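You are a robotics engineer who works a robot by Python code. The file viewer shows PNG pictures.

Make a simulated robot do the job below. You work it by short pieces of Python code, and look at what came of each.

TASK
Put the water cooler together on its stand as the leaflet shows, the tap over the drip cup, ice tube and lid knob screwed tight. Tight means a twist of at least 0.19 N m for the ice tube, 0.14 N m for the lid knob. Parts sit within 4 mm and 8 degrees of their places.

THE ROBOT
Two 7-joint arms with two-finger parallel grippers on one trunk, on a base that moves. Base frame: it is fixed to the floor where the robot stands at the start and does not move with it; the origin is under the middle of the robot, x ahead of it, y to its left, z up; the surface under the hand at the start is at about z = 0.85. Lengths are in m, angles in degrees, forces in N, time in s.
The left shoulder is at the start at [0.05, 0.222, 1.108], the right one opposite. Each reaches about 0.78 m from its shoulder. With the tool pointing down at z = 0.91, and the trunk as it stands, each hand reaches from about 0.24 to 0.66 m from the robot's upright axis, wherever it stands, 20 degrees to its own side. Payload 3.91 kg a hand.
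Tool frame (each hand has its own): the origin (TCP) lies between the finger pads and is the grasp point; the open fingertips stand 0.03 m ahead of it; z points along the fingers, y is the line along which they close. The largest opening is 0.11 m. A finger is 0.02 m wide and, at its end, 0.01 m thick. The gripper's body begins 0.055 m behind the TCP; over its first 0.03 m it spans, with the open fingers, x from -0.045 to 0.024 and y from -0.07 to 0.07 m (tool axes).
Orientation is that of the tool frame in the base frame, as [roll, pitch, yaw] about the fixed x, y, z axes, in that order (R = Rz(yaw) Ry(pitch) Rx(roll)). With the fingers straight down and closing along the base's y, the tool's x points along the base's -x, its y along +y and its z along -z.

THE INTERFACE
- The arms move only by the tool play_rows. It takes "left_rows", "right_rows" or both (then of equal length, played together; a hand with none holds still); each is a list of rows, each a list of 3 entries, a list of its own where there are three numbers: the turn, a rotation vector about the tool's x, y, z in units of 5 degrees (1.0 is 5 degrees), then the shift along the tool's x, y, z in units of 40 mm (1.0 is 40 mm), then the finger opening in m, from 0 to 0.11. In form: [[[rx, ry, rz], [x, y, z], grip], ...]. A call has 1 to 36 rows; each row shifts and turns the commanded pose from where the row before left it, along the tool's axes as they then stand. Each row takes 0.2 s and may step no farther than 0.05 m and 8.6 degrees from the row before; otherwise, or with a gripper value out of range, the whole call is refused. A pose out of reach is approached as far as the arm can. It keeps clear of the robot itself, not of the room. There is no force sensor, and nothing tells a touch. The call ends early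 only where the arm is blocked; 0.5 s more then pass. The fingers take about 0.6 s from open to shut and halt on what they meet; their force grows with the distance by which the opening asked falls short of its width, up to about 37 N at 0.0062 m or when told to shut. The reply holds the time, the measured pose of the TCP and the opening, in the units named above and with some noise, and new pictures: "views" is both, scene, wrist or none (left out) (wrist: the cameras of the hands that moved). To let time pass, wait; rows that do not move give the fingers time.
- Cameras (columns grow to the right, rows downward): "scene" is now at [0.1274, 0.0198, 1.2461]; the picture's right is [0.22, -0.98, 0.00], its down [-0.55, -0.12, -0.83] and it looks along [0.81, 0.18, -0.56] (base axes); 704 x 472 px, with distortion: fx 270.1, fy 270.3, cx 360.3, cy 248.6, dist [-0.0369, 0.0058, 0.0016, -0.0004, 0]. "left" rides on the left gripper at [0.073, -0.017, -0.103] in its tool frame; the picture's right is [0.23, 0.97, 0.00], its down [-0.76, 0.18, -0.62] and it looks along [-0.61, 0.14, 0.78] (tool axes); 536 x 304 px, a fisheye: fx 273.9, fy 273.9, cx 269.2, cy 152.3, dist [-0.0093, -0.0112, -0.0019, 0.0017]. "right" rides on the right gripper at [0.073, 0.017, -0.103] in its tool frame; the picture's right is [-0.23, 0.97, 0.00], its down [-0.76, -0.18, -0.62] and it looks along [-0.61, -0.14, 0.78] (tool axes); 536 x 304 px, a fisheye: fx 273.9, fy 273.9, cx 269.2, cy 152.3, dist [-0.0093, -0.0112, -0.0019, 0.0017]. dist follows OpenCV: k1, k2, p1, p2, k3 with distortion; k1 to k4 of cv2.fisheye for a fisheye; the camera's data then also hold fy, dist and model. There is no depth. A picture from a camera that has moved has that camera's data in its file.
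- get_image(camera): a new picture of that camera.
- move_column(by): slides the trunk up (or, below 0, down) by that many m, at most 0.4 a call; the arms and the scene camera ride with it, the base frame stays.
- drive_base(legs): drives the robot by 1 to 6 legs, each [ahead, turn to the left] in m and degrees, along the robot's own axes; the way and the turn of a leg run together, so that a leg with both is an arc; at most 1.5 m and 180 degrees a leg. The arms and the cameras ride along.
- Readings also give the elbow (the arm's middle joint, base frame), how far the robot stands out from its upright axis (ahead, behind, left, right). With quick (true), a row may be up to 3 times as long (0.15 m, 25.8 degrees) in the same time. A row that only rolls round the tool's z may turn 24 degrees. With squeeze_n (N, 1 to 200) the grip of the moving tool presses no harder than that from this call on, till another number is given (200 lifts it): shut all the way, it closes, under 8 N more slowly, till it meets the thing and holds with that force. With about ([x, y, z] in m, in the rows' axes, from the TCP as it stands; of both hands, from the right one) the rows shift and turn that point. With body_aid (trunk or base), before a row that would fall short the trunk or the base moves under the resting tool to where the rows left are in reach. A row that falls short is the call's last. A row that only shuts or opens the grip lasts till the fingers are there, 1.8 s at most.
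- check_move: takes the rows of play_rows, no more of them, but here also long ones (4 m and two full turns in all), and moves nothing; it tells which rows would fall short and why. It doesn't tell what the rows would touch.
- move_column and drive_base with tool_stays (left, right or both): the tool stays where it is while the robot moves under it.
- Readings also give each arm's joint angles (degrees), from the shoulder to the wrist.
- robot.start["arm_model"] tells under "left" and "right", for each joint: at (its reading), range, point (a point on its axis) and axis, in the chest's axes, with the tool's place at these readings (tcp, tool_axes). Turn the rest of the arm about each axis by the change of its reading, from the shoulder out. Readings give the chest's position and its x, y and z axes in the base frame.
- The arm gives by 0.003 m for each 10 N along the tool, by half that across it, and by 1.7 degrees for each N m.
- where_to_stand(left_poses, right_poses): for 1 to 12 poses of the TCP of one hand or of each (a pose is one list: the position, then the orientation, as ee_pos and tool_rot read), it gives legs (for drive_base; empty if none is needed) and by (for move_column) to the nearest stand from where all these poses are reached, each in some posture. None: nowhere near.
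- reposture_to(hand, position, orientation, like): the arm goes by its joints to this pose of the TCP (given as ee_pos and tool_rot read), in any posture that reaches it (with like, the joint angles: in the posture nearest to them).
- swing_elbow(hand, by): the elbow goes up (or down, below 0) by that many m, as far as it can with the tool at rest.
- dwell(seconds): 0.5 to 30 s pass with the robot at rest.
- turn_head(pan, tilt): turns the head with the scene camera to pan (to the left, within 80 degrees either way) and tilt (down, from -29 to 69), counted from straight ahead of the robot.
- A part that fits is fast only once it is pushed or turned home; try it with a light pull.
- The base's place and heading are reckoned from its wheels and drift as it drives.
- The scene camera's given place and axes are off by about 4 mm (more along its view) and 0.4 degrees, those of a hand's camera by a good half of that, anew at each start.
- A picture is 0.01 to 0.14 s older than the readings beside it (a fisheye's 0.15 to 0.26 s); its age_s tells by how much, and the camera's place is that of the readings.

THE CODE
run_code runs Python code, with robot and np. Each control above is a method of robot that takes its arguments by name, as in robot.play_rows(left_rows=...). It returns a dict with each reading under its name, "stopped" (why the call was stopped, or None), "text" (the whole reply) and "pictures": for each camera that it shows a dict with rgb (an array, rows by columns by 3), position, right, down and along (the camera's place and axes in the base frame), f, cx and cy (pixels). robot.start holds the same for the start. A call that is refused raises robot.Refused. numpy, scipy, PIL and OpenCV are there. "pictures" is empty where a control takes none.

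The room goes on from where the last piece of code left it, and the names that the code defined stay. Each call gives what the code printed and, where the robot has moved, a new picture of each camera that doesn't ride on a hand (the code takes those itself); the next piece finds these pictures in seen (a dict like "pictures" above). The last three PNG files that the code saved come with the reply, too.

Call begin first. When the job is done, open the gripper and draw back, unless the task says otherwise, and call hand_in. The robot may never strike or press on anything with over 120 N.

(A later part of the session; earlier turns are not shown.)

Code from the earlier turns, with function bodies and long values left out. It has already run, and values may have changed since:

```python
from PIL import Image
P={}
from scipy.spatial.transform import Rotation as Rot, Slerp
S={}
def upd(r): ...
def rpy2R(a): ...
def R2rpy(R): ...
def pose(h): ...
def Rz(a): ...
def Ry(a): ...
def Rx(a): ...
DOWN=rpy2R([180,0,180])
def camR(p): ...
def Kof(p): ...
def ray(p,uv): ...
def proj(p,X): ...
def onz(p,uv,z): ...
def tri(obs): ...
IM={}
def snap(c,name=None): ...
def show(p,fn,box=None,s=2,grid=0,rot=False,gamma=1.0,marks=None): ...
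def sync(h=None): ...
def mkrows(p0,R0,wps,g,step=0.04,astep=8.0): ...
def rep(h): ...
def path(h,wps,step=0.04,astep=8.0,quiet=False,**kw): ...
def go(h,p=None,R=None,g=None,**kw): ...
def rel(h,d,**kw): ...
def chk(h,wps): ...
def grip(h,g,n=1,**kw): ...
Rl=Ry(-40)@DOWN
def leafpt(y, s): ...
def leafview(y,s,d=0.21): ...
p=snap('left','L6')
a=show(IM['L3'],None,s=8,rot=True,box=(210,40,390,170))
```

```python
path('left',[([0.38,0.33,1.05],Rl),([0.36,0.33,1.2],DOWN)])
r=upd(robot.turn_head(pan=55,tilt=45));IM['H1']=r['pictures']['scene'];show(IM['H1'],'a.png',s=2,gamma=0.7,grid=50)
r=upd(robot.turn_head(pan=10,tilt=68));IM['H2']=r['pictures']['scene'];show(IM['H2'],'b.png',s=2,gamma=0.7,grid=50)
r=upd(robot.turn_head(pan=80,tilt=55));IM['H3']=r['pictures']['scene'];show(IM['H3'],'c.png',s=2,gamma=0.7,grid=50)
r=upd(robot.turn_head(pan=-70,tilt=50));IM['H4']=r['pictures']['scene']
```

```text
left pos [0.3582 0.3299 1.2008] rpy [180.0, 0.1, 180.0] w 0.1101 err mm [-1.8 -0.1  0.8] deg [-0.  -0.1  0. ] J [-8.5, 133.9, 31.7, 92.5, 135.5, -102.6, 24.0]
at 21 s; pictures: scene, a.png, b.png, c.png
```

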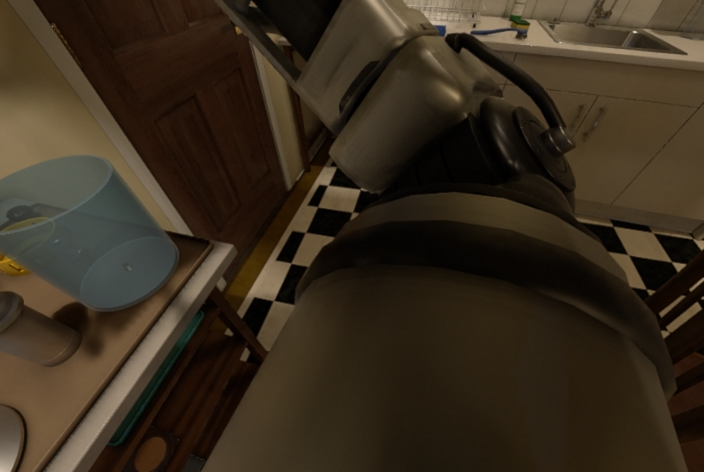

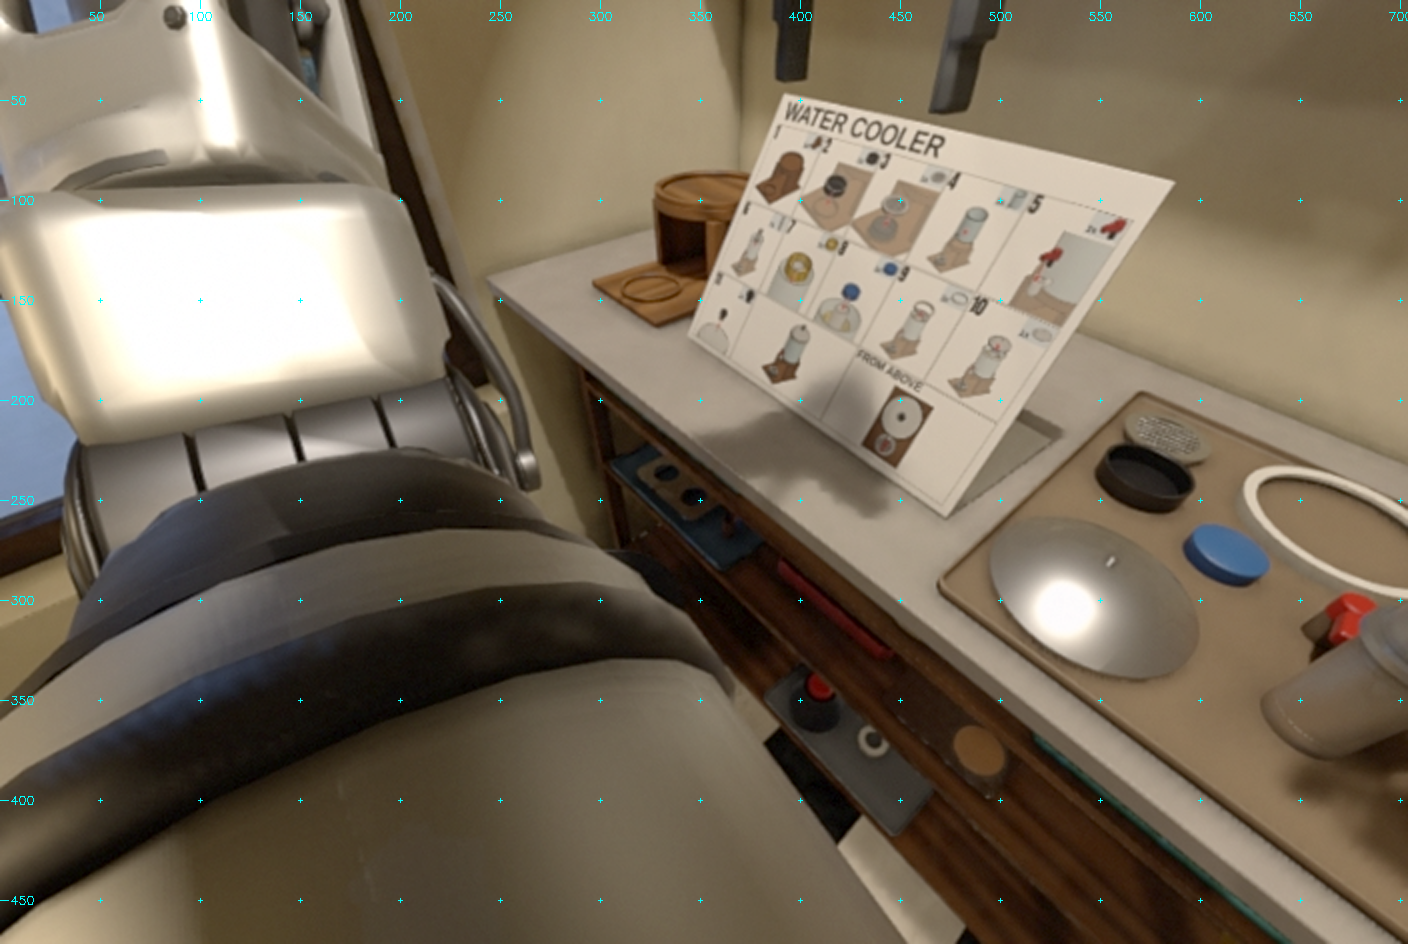

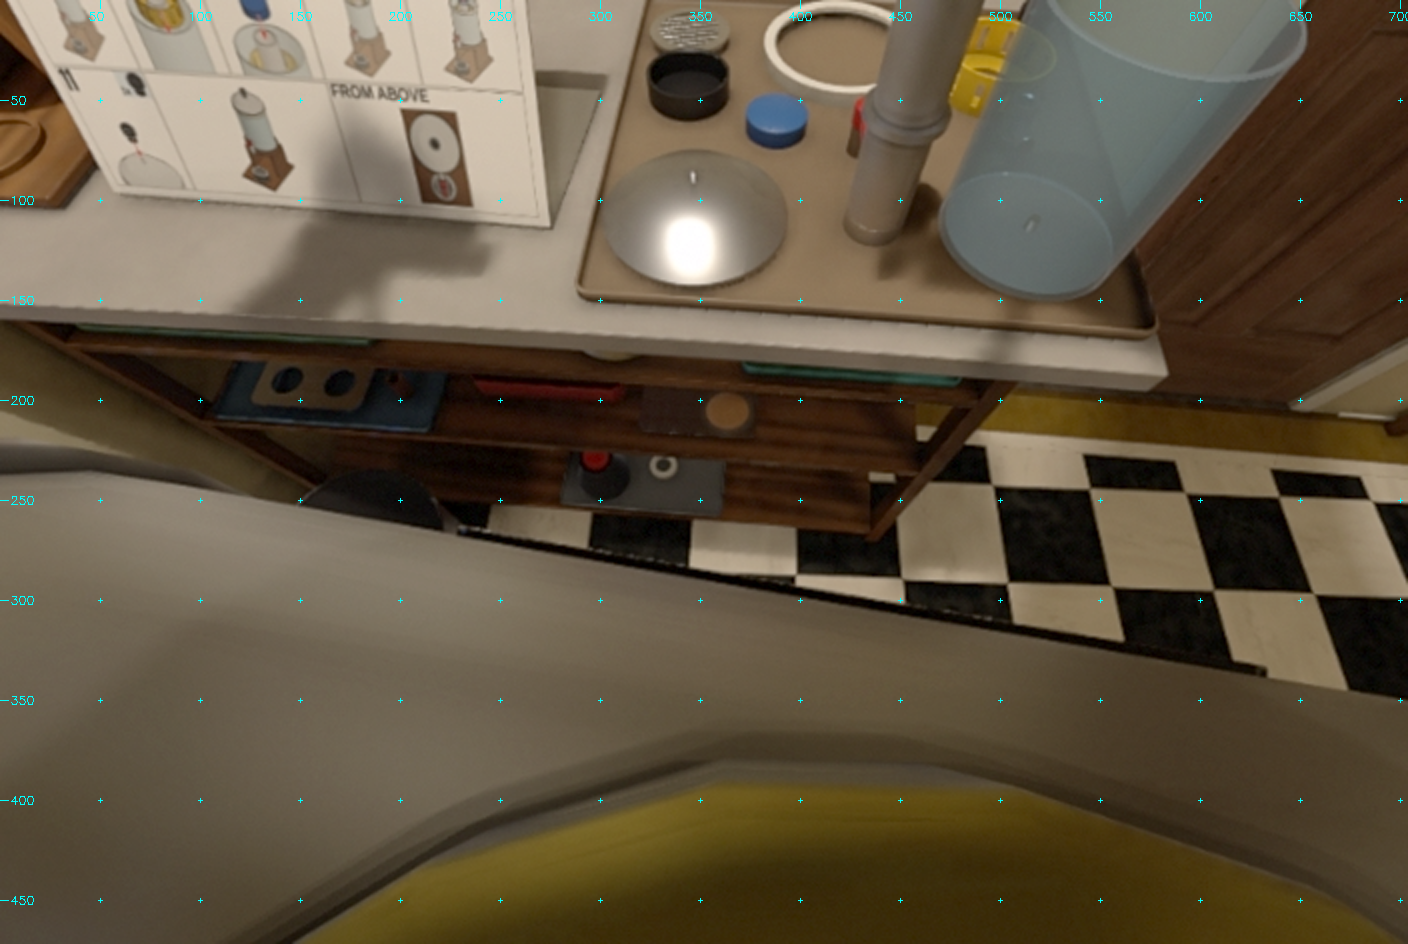

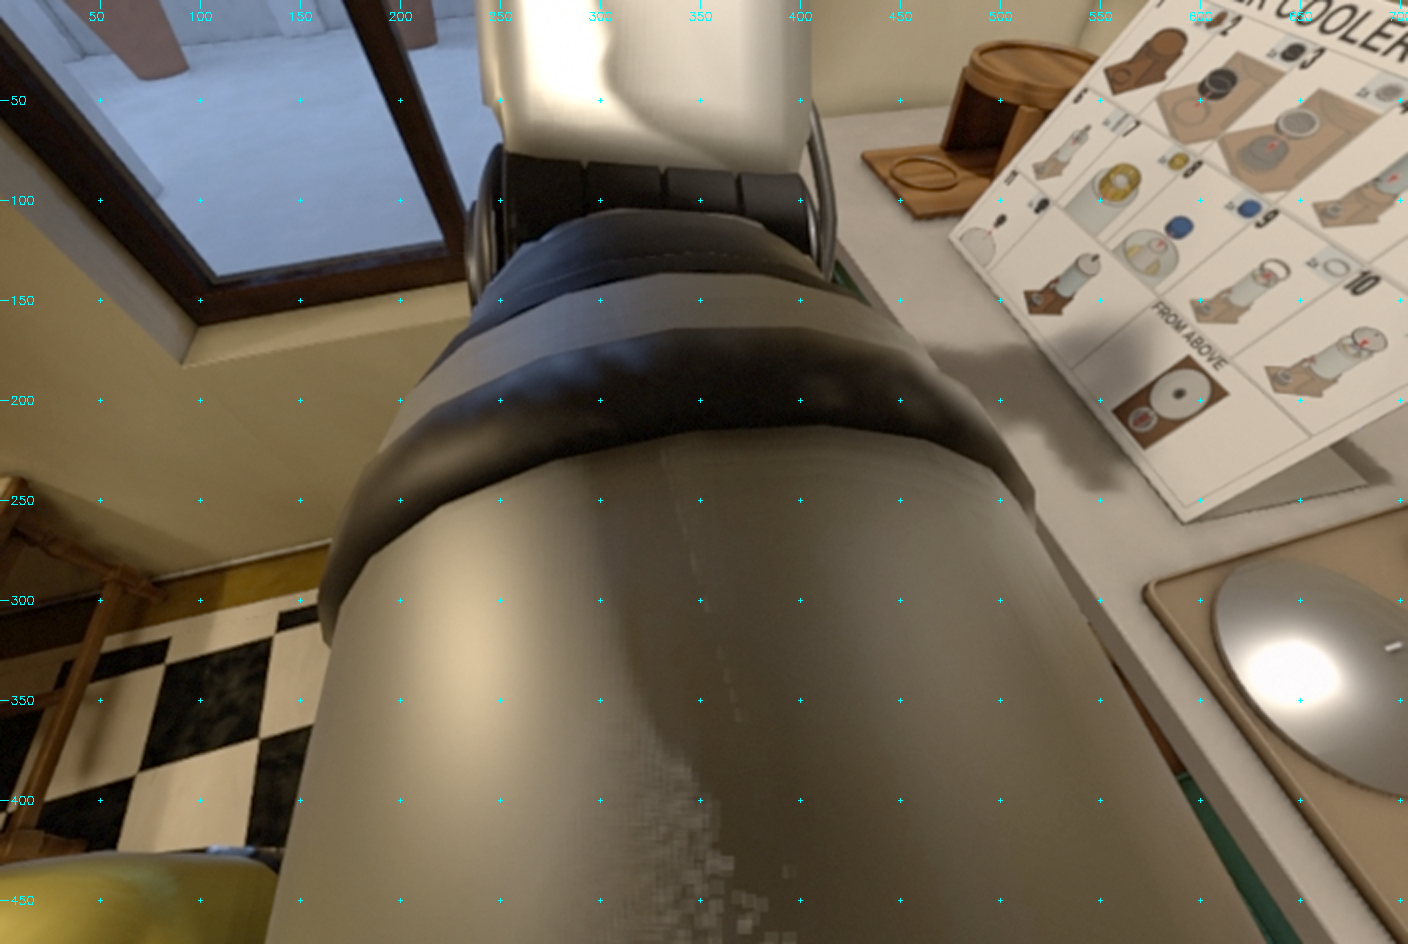

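```python
upd(robot.turn_head(pan=20,tilt=36))
R1=Rz(90)@Ry(-15)@DOWN
chk('left',[([0.15,0.62,1.2],R1)])
go('left',[0.15,0.62,1.2],R1)
robot.dwell(seconds=0.5)
p=snap('left','F1');show(p,'a.png',s=3,gamma=0.7,grid=50)
```

```text
every row is in reach
left pos [0.1506 0.6181 1.2005] rpy [-179.8, 14.9, -89.8] w 0.1101 err mm [ 0.6 -1.9  0.5] deg [-0.1 -0.2  0.1] J [42.1, 136.8, -30.9, 85.1, 109.8, -103.6, 58.6]
at 26 s; pictures: scene, a.png
```

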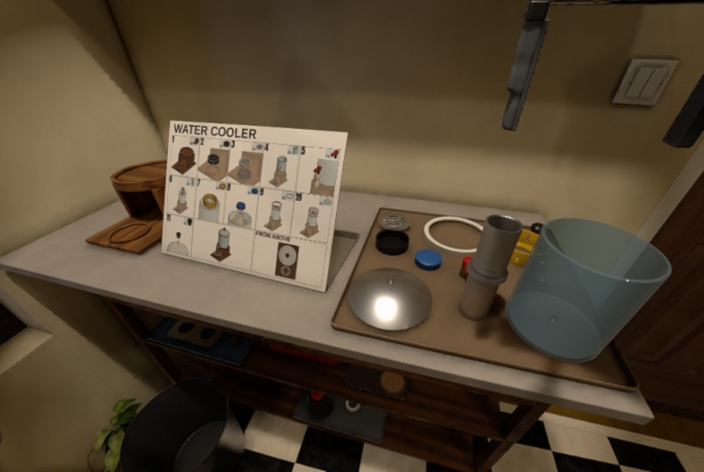

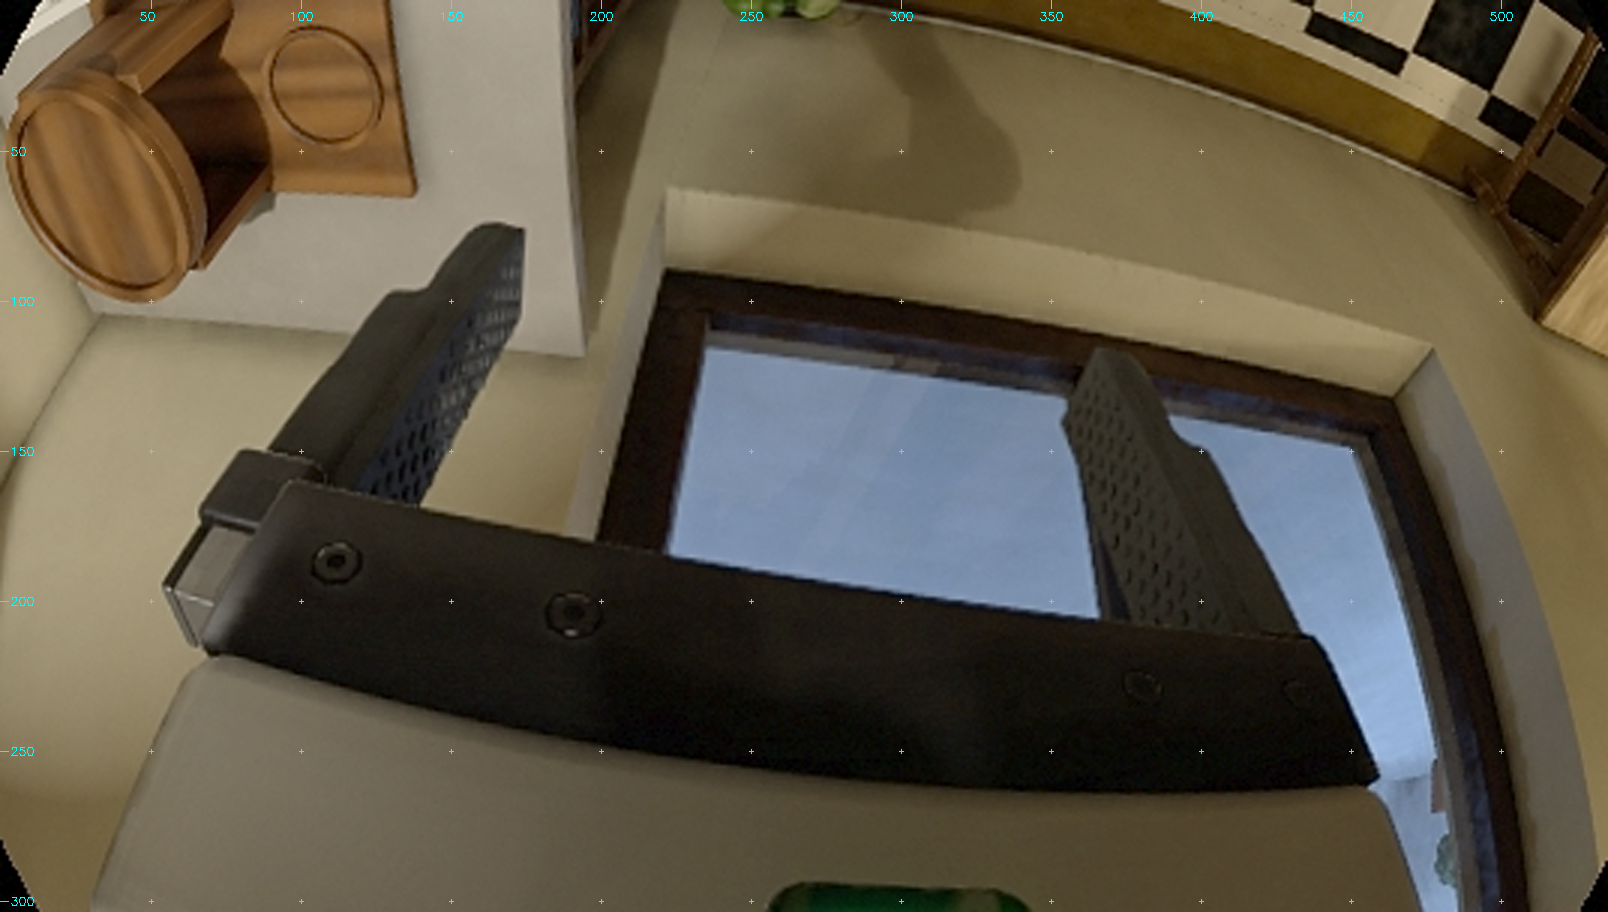

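```python
R1=Rz(90)@Ry(22)@DOWN
chk('left',[([0.15,0.55,1.15],R1)])
go('left',[0.15,0.55,1.15],R1)
robot.dwell(seconds=0.5)
p=snap('left','F2');show(p,'a.png',s=3,gamma=0.6,grid=50)
q=snap('scene','H5');show(q,'b.png',s=2,gamma=0.6,grid=50)
```

```text
every row is in reach
left pos [0.1481 0.5479 1.1514] rpy [-179.9, -22.0, -90.0] w 0.1101 err mm [-1.9 -2.1  1.4] deg [-0.  -0.1  0. ] J [45.5, 131.4, -41.0, 82.3, 137.1, -115.6, 63.9]
at 28 s; pictures: scene, a.png, b.png
```

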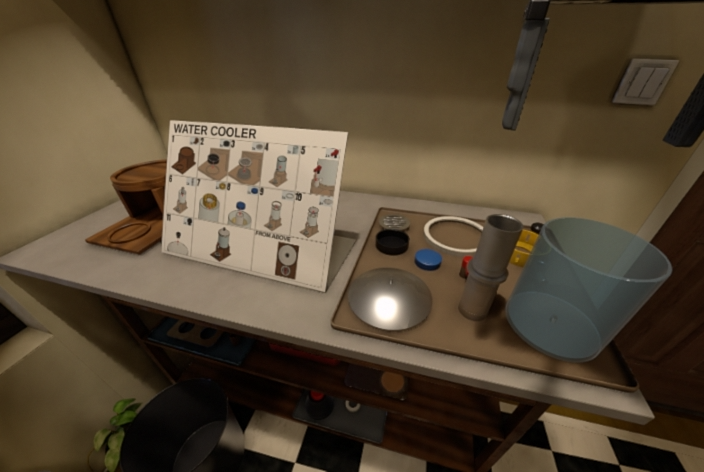

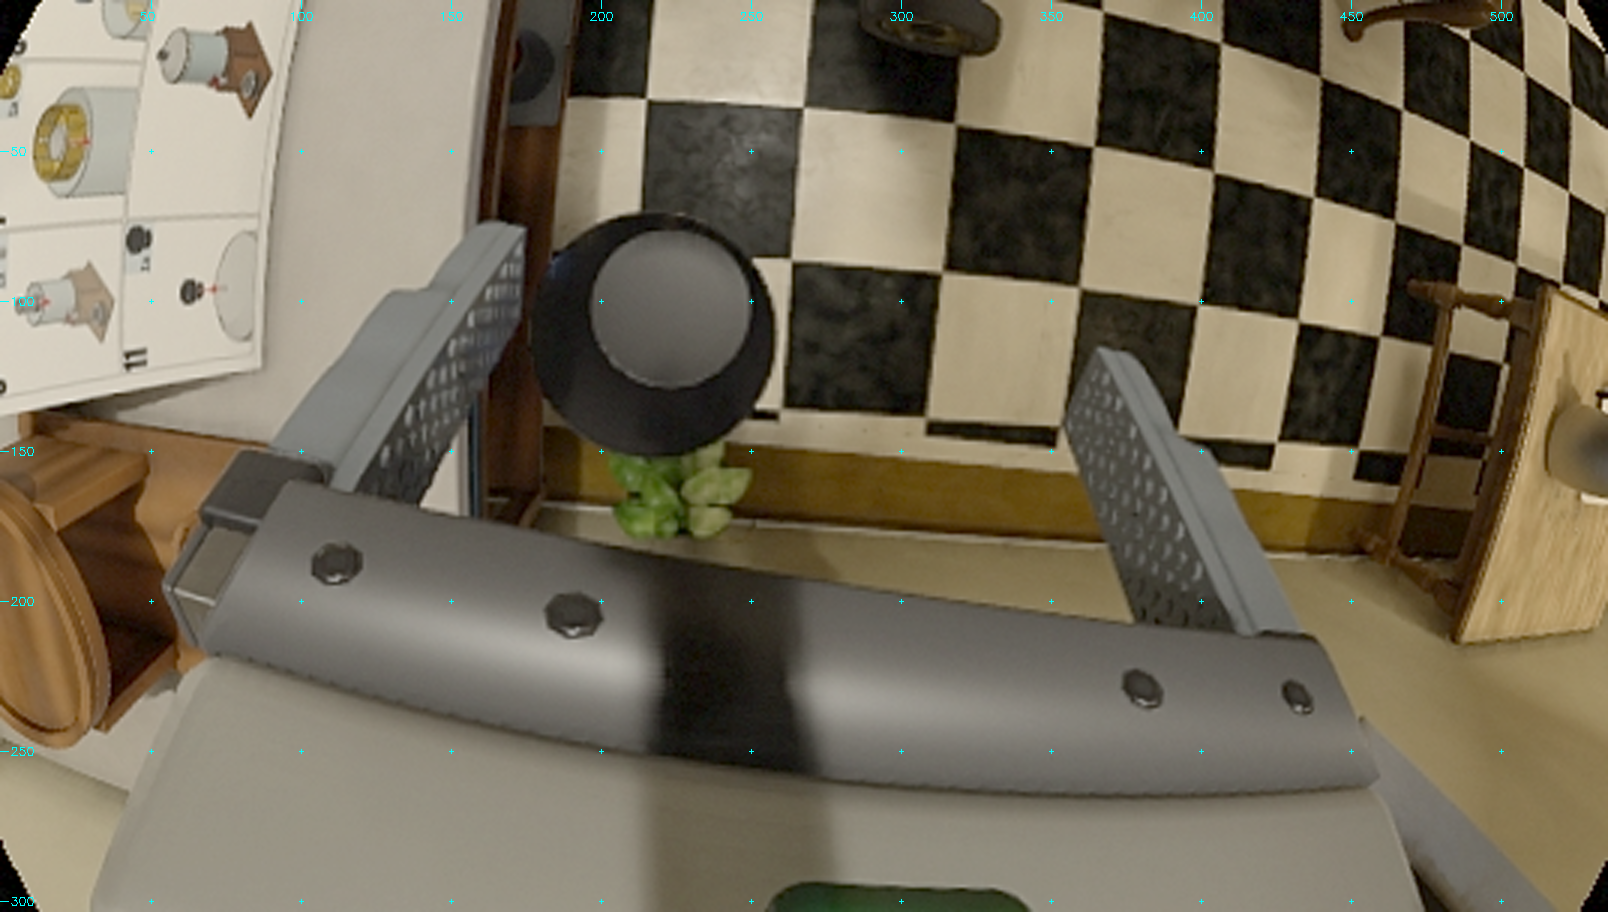

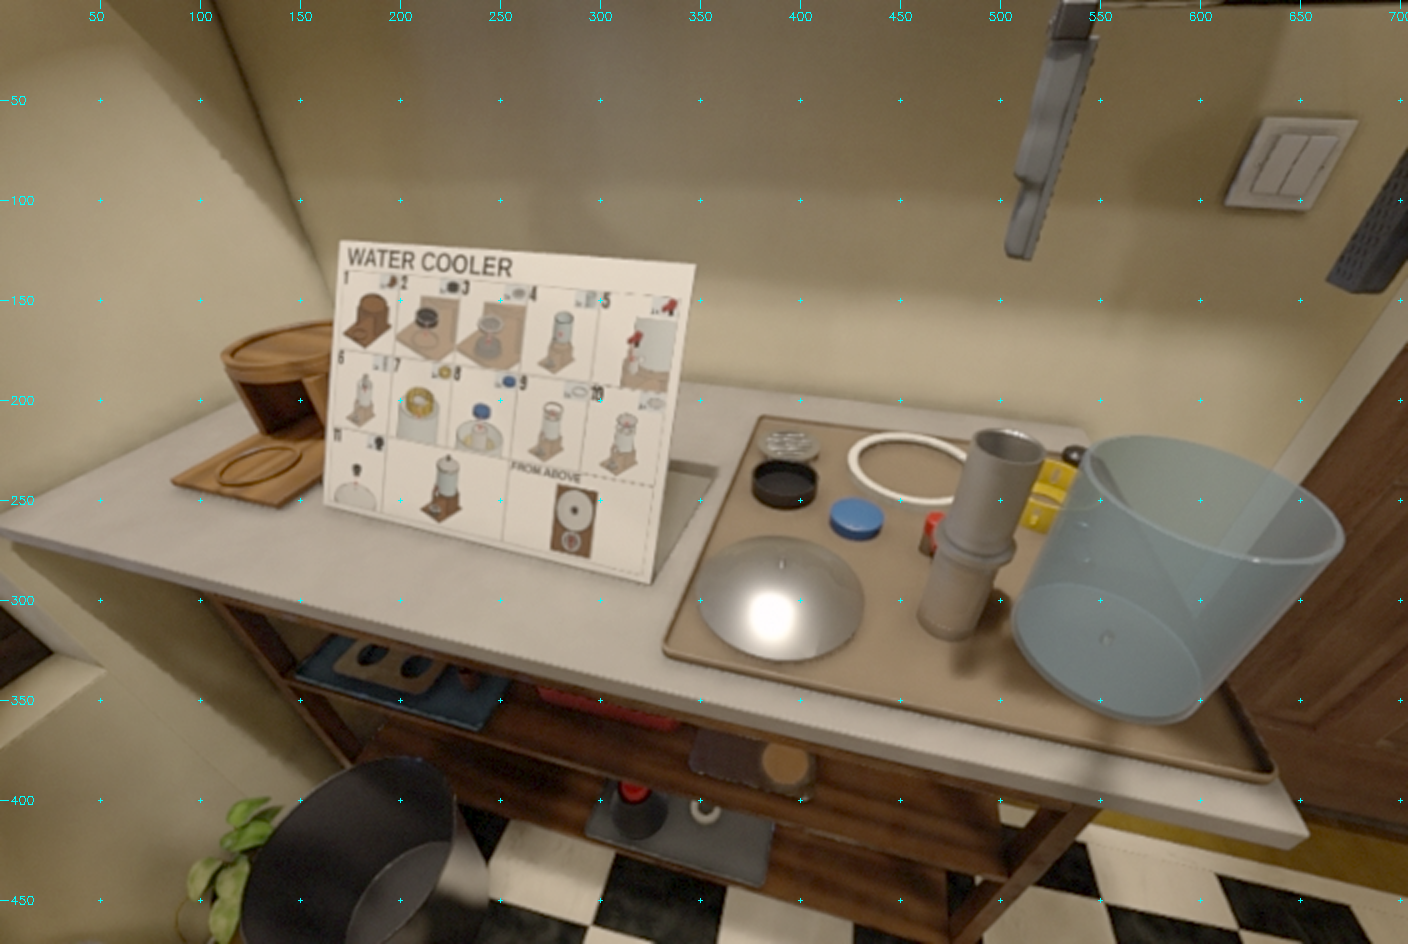

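```python
F2=IM['F2'];F1=IM['F1'];H5=IM['H5']
print('bin bottom',onz(F2,[(223,102),(197,102),(250,102),(223,76),(223,129)],0.01))
for z in(0.3,0.35,0.4,0.45): print(z,'rim',onz(F2,[(177,112),(258,112),(218,70),(218,152)],z)[:,:2].ravel(),onz(H5,[(200,379),(122,440),(243,440)],z)[:,:2].ravel())
print('wall',onz(F2,[(250,174),(430,184)],0))
print('wheel',onz(F2,[(310,10),(330,10),(290,10)],0.05))
print('side table',onz(F2,[(471,96),(456,181)],0),'chair',onz(F2,(451,12),0))
print('table FL',tri([(F1,(194,118)),(H5,(0,266))]))
print('stand FL',tri([(F1,(138,64)),(H5,(86,240)),(P['scene'],(23.5,275.5))]))
print('edge',onz(H5,[(100,291),(300,337),(500,386),(654,416)],0.855))
print('ring',tri([(F1,(107.5,28)),(H5,(129.5,232.5))]))
print('seat',tri([(F1,(33,61)),(IM['L2'],(467,96)),(IM['L3'],(452,166))]))
```

```text
bin bottom [[0.2389 0.6809 0.01  ]
 [0.3592 0.7025 0.01  ]
 [0.1162 0.6573 0.01  ]
 [0.2619 0.5626 0.01  ]
 [0.2159 0.8067 0.01  ]]
0.3 rim [0.3825 0.7094 0.0921 0.6557 0.2612 0.5351 0.2078 0.8303] [0.3922 0.7397 0.1569 0.8155 0.2907 0.4681]
0.35 rim [0.3714 0.6996 0.0958 0.6487 0.2563 0.5344 0.2056 0.8144] [0.3779 0.7019 0.1551 0.7736 0.2818 0.4448]
0.4 rim [0.3602 0.6899 0.0996 0.6418 0.2513 0.5336 0.2034 0.7985] [0.3636 0.664  0.1533 0.7317 0.2728 0.4214]
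0.45 rim [0.349  0.6802 0.1033 0.6348 0.2464 0.5328 0.2012 0.7825] [0.3492 0.6262 0.1515 0.6899 0.2639 0.3981]
wall [[ 0.0459  1.0092  0.    ]
 [-1.0543  0.8935  0.    ]]
wheel [[-0.055   0.1783  0.05  ]
 [-0.1457  0.1501  0.05  ]
 [ 0.033   0.2032  0.05  ]]
side table [[-1.1863  0.2848  0.    ]
 [-1.2898  0.8415  0.    ]] chair [-0.8878 -0.1562  0.    ]
table FL (array([0.2744, 1.0299, 0.8322]), [array([-1.8, -0.3]), array([-2.4,  1.2])])
stand FL (array([0.3931, 0.857 , 0.871 ]), [array([-4.3,  0.1]), array([-1.5,  1.5]), array([-1.9,  1.6])])
edge [[ 0.3005  0.6577  0.855 ]
 [ 0.3481  0.2187  0.855 ]
 [ 0.3719 -0.0925  0.855 ]
 [ 0.3959 -0.2884  0.855 ]]
ring (array([0.4494, 0.775 , 0.8743]), [array([-3.3,  0.3]), array([-1.8,  2.1])])
seat (array([0.564 , 0.7867, 0.9789]), [array([-0.6,  2. ]), array([ 4. , -3.7]), array([-5.7,  1.1])])
at 28 s; pictures: none, as the robot has not moved
```

```python
R1=Rz(60)@Ry(25)@DOWN
chk('left',[([0.2,0.4,0.95],R1)])
go('left',[0.2,0.4,0.95],R1)
robot.dwell(seconds=0.5)
p=snap('left','F3');show(p,'a.png',s=3,gamma=0.6,grid=50)
print(S['stands out'])
```

```text
every row is in reach
left pos [0.1991 0.3984 0.9493] rpy [179.9, -25.0, -120.2] w 0.1101 err mm [-0.9 -1.6 -0.7] deg [ 0.   0.1 -0.2] J [49.4, 118.2, -59.4, 124.0, 125.0, -84.9, 64.8]
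[0.444, 0.293, 0.554, 0.36]
at 30 s; pictures: scene, a.png
```

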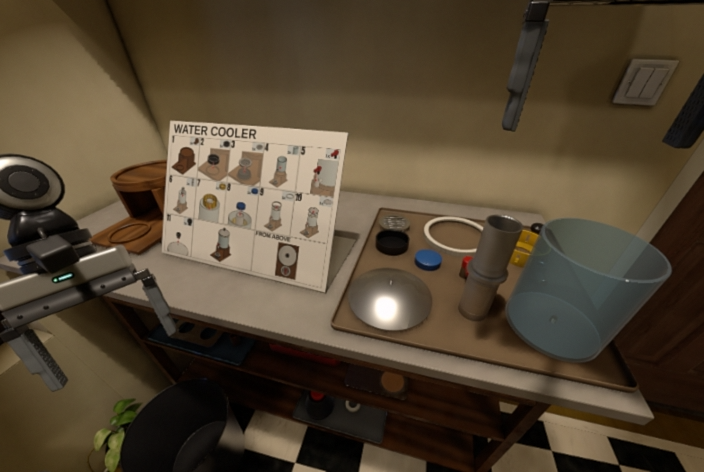

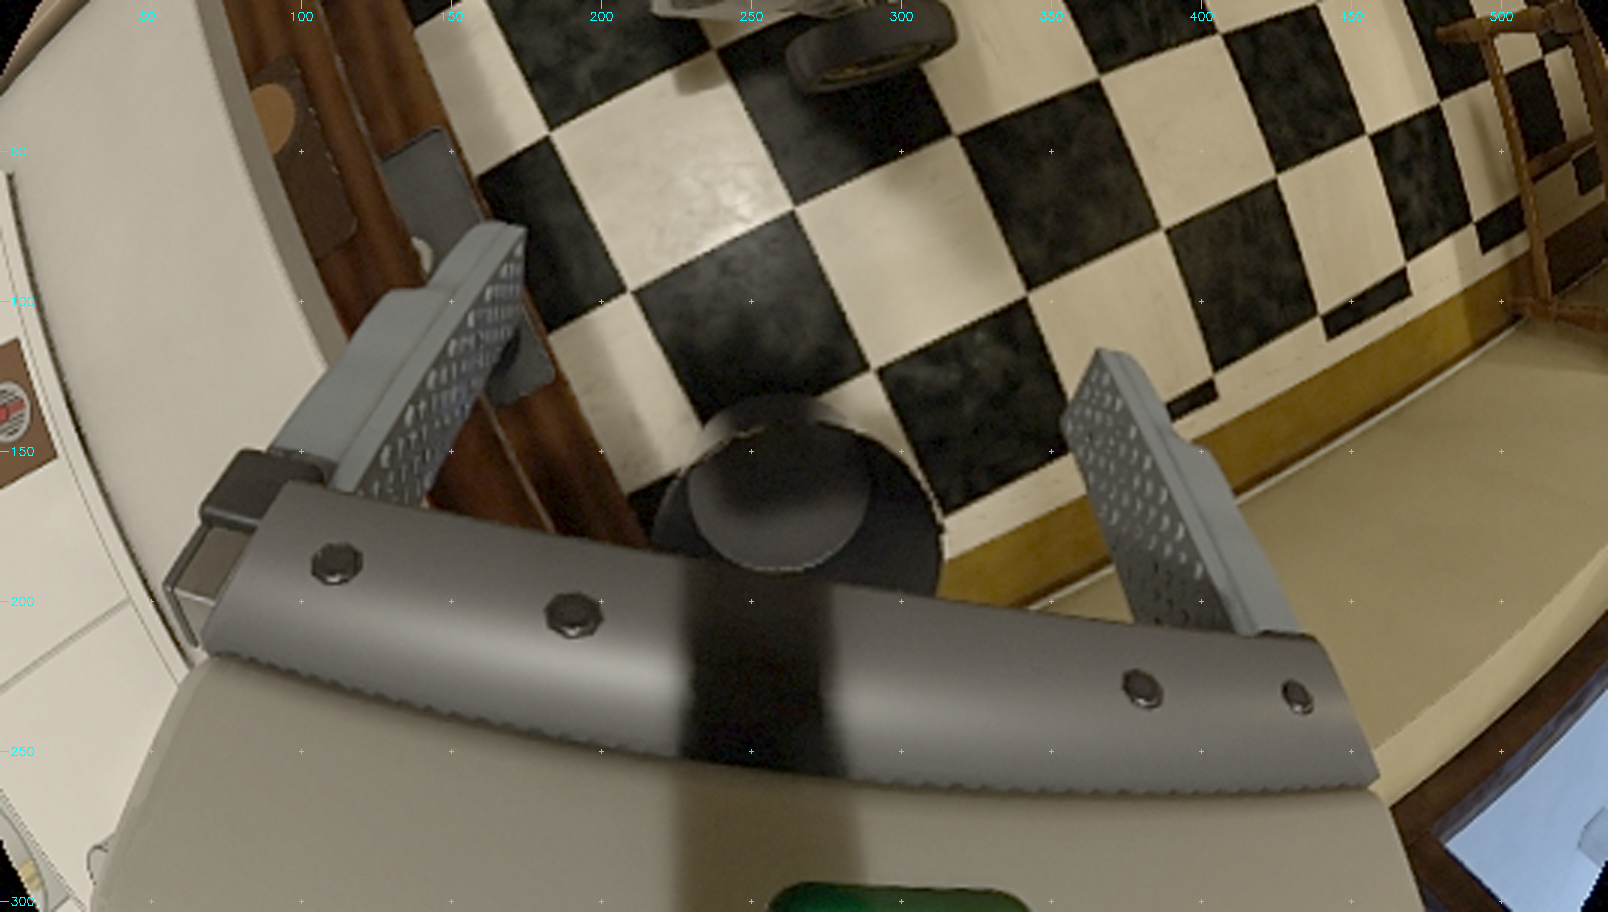

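```python
R1=Rz(50)@Ry(50)@DOWN
r=chk('left',[([0.2,0.36,0.9],R1)])
if 'every row' in r['text']:
    go('left',[0.2,0.36,0.9],R1)
    robot.dwell(seconds=0.5)
    p=snap('left','F4');show(p,'a.png',s=3,gamma=0.6,grid=50)
```

```text
every row is in reach
left pos [0.1993 0.3601 0.8989] rpy [-179.9, -50.1, -130.2] w 0.1101 err mm [-0.7  0.1 -1.1] deg [-0.1  0.  -0.1] J [42.7, 100.5, -65.2, 113.0, 132.6, -92.9, 56.1]
at 32 s; pictures: scene, a.png
```

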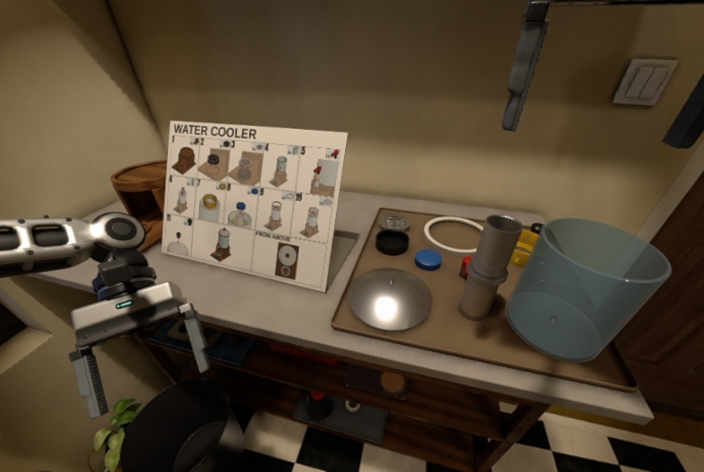

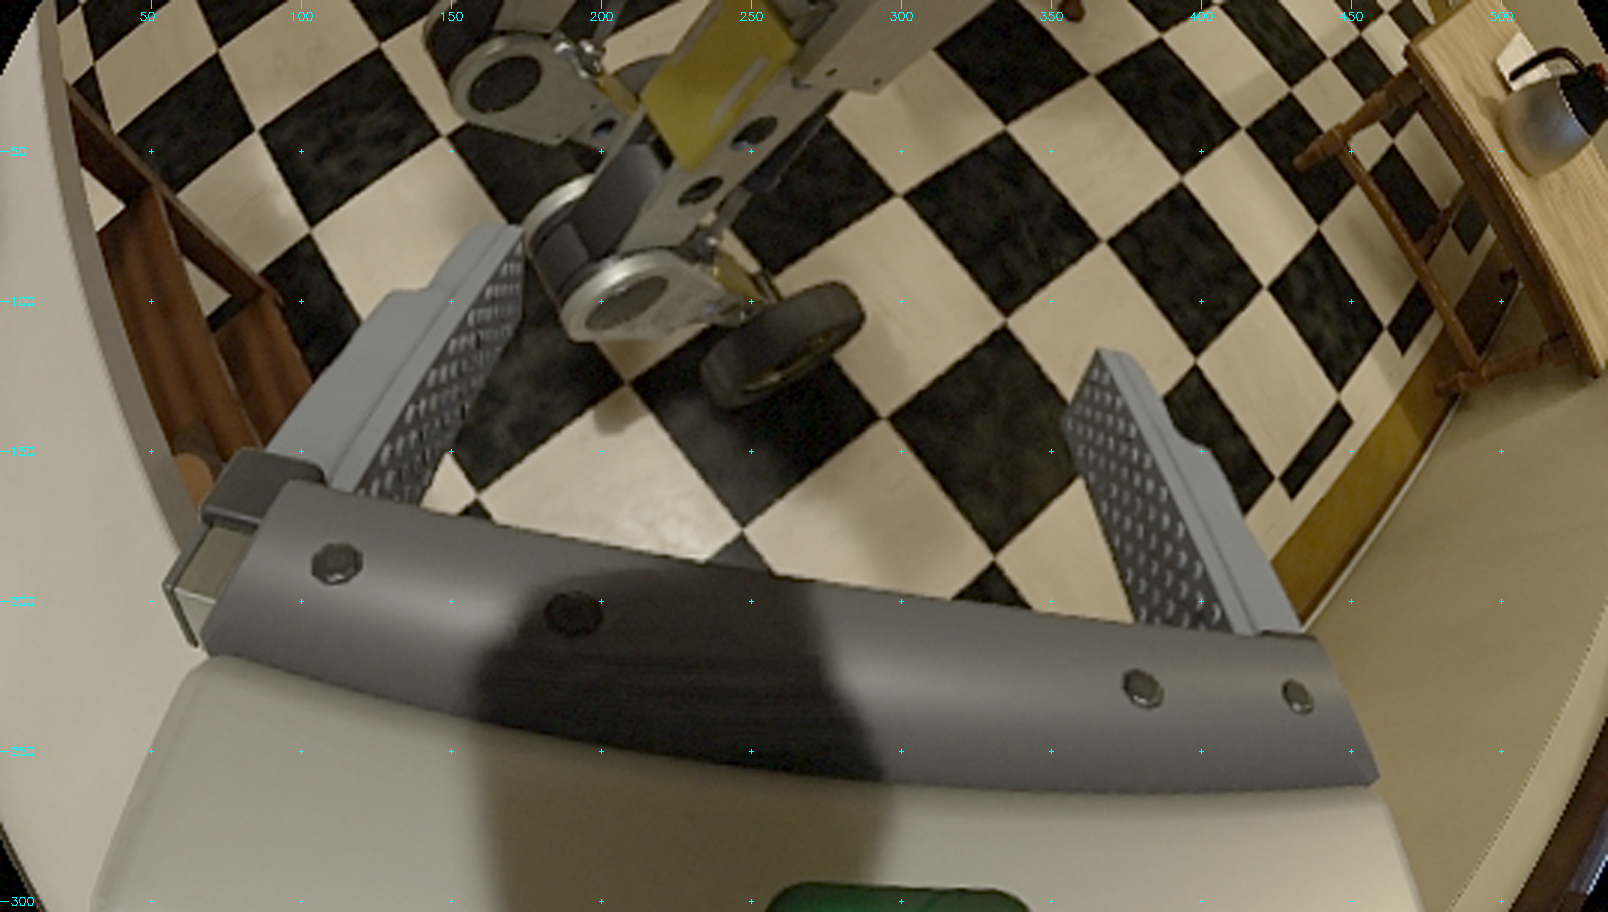

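```python
F4=IM['F4'];F3=IM['F3']
def ony(p,uv,y):
    d=ray(p,uv);o=p['position'];return o+d*(y-o[1])/d[1]
for y in(0.15,0.18,0.21): print(y,ony(F4,(188,103),y),ony(F3,(217,3),y),ony(F4,(208,100),y))
print(tri([(F4,(191,110)),(F3,(218,4))]))
print('wheel',tri([(F4,(240,134)),(F3,(267,28))]),tri([(F4,(287,105)),(F3,(318,12))]))
path('left',[([0.25,0.36,1.0],Rz(20)@DOWN),([0.35,0.3,1.2],DOWN)])
go('right',[0.3,-0.3,1.22],DOWN)
print(S['stands out'])
```

```text
0.15 [0.1908 0.15   0.4581] [0.1956 0.15   0.4007] [0.1427 0.15   0.4153]
0.18 [0.1963 0.18   0.5342] [0.1965 0.18   0.492 ] [0.1548 0.18   0.4972]
0.21 [0.2019 0.21   0.6103] [0.1974 0.21   0.5833] [0.1668 0.21   0.5791]
(array([0.1961, 0.1911, 0.5197]), [array([0.4, 0.3]), array([-0.4, -0.3])])
wheel (array([ 0.0365,  0.1793, -0.0156]), [array([0.1, 0.1]), array([-0.1, -0.1])]) (array([-0.1349,  0.1953,  0.1315]), [array([0.2, 0.2]), array([-0.1, -0.2])])
left pos [0.3494 0.2995 1.2   ] rpy [179.9, 0.1, -179.9] w 0.1101 err mm [-0.6 -0.5 -0. ] deg [ 0.1 -0.1  0.1] J [149.1, 56.0, -110.8, 95.9, 125.7, -115.5, 42.2]
right pos [ 0.2982 -0.301   1.2202] rpy [179.8, 0.0, -180.0] w 0.11 err mm [-1.8 -1.   0.2] deg [0.2 0.  0. ] J [166.2, 56.9, -123.4, 101.0, -45.8, 115.7, -137.5]
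[0.398, 0.293, 0.528, 0.534]
at 38 s; pictures: scene
```

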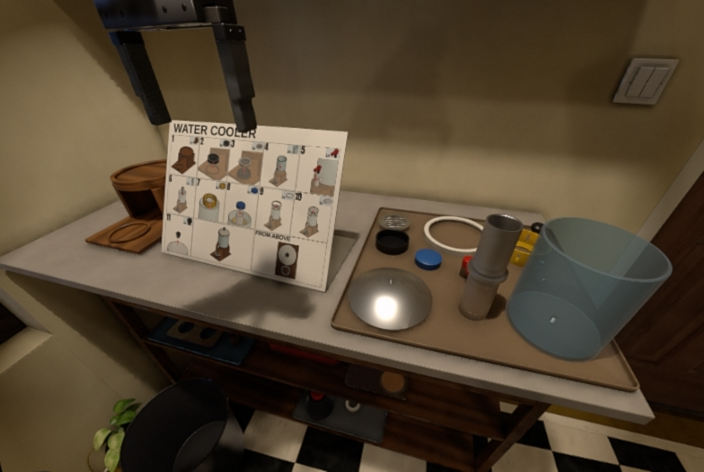

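```python
AM=robot.start['arm_model']
from scipy.optimize import least_squares
def fk(h,q,allp=False):
    m=AM[h];R=np.eye(3);t=np.zeros(3);pts=[]
    for i in range(7):
        a=np.array(m['axis'][i]);a=a/np.linalg.norm(a);c=np.array(m['point'][i])
        pts.append(R@c+t)
        Ri=Rot.from_rotvec(a*np.radians(q[i]-m['at'][i])).as_matrix()
        t=t+R@(c-Ri@c);R=R@Ri
    p=R@np.array(m['tcp'])+t;Rt=R@np.array(m['tool_axes']).T
    return (p,Rt,pts) if allp else (p,Rt)
def chest(): return np.array(S['chest position']),np.array(S['chest axes']).T
LO=np.array([r[0] for r in AM['left']['range']]);HI=np.array([r[1] for r in AM['left']['range']])
def ik(h,p,R,q0,ch=None,mg=3,w=1e-5):
    c,C=ch if ch else chest()
    pl=C.T@(np.array(p)-c);Rl_=C.T@R
    def f(q):
        a,B=fk(h,q);return np.r_[a-pl,0.2*Rot.from_matrix(B@Rl_.T).as_rotvec(),w*(q-q0)]
    s=least_squares(f,np.clip(q0,LO+mg+.1,HI-mg-.1),bounds=(LO+mg,HI-mg),max_nfev=60)
    return s.x,np.linalg.norm(s.fun[:6])
for h in('left','right'):
    c,C=chest();p,R=fk(h,S[h+'_joint angles']);print(c+C@p-pose(h)[0],Rot.from_matrix(C@R@pose(h)[1].T).as_rotvec(degrees=True))
print(S['chest position'],S['trunk travel left (down, up)'])
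Rv=Ry(-10)@DOWN
chk('left',[([0.42,0.12,1.15],Rv),([0.45,0.08,1.03],Rv),([0.56,0.08,1.03],Rv),([0.62,0.06,1.03],Ry(-20)@DOWN)])
```

```text
[ 0.0009  0.0003 -0.0002] [-0.023   0.0386  0.054 ]
[ 0.002  -0.0003 -0.0018] [ 0.0359 -0.0116  0.0449]
[0.001, 0.0, 1.1015] [-0.345, 0.137]
every row is in reach
at 38 s; pictures: scene
```

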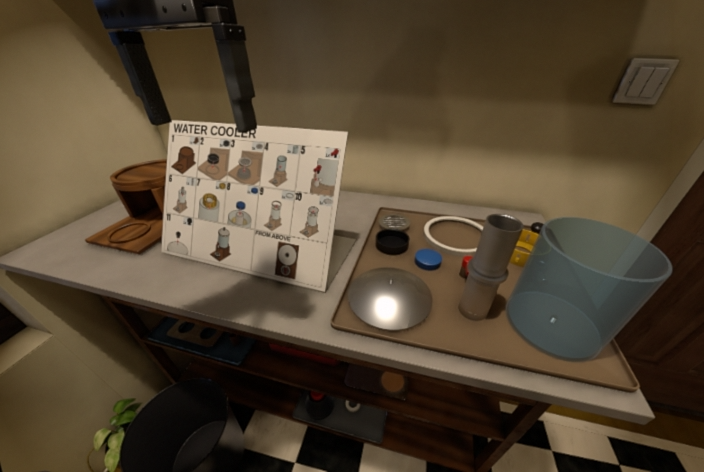

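```python
def look(h,name,fn=None,s=3,gamma=0.75,box=(0,0,536,220),grid=50):
    robot.dwell(seconds=0.5)
    p=snap(h,name)
    if fn: show(p,fn,s=s,gamma=gamma,box=box,grid=grid)
    return p
path('left',[([0.38,0.12,1.16],Rv),([0.44,0.08,1.10],Rv)]);look('left','T1','a.png');print(S['left_elbow'])
go('left',[0.58,0.08,1.10],Ry(-15)@DOWN);look('left','T2','b.png');print(S['left_elbow'])
go('left',[0.52,-0.06,1.14],Rz(-25)@Ry(-15)@DOWN);look('left','T3','c.png');print(S['left_elbow'])
```

```text
left pos [0.4386 0.0784 1.0999] rpy [-180.0, 9.9, 179.9] w 0.1101 err mm [-1.4 -1.6 -0.1] deg [ 0.   0.1 -0.1] J [134.0, 23.9, -111.9, 95.0, 120.5, -81.8, 62.7]
[0.2565, 0.327, 1.2916]
left pos [0.578  0.0787 1.0991] rpy [-180.0, 14.7, 179.9] w 0.1101 err mm [-2.  -1.3 -0.9] deg [ 0.   0.3 -0.1] J [121.3, 10.5, -112.3, 57.5, 114.3, -83.5, 42.4]
[0.3052, 0.2603, 1.2494]
left pos [ 0.5184 -0.0611  1.1389] rpy [179.7, 15.0, 155.0] w 0.1101 err mm [-1.6 -1.1 -1.1] deg [ 0.3 -0.1  0.1] J [123.8, -4.2, -103.1, 51.8, 118.2, -86.5, 29.6]
[0.3008, 0.1801, 1.2653]
at 44 s; pictures: scene, a.png, b.png, c.png
```

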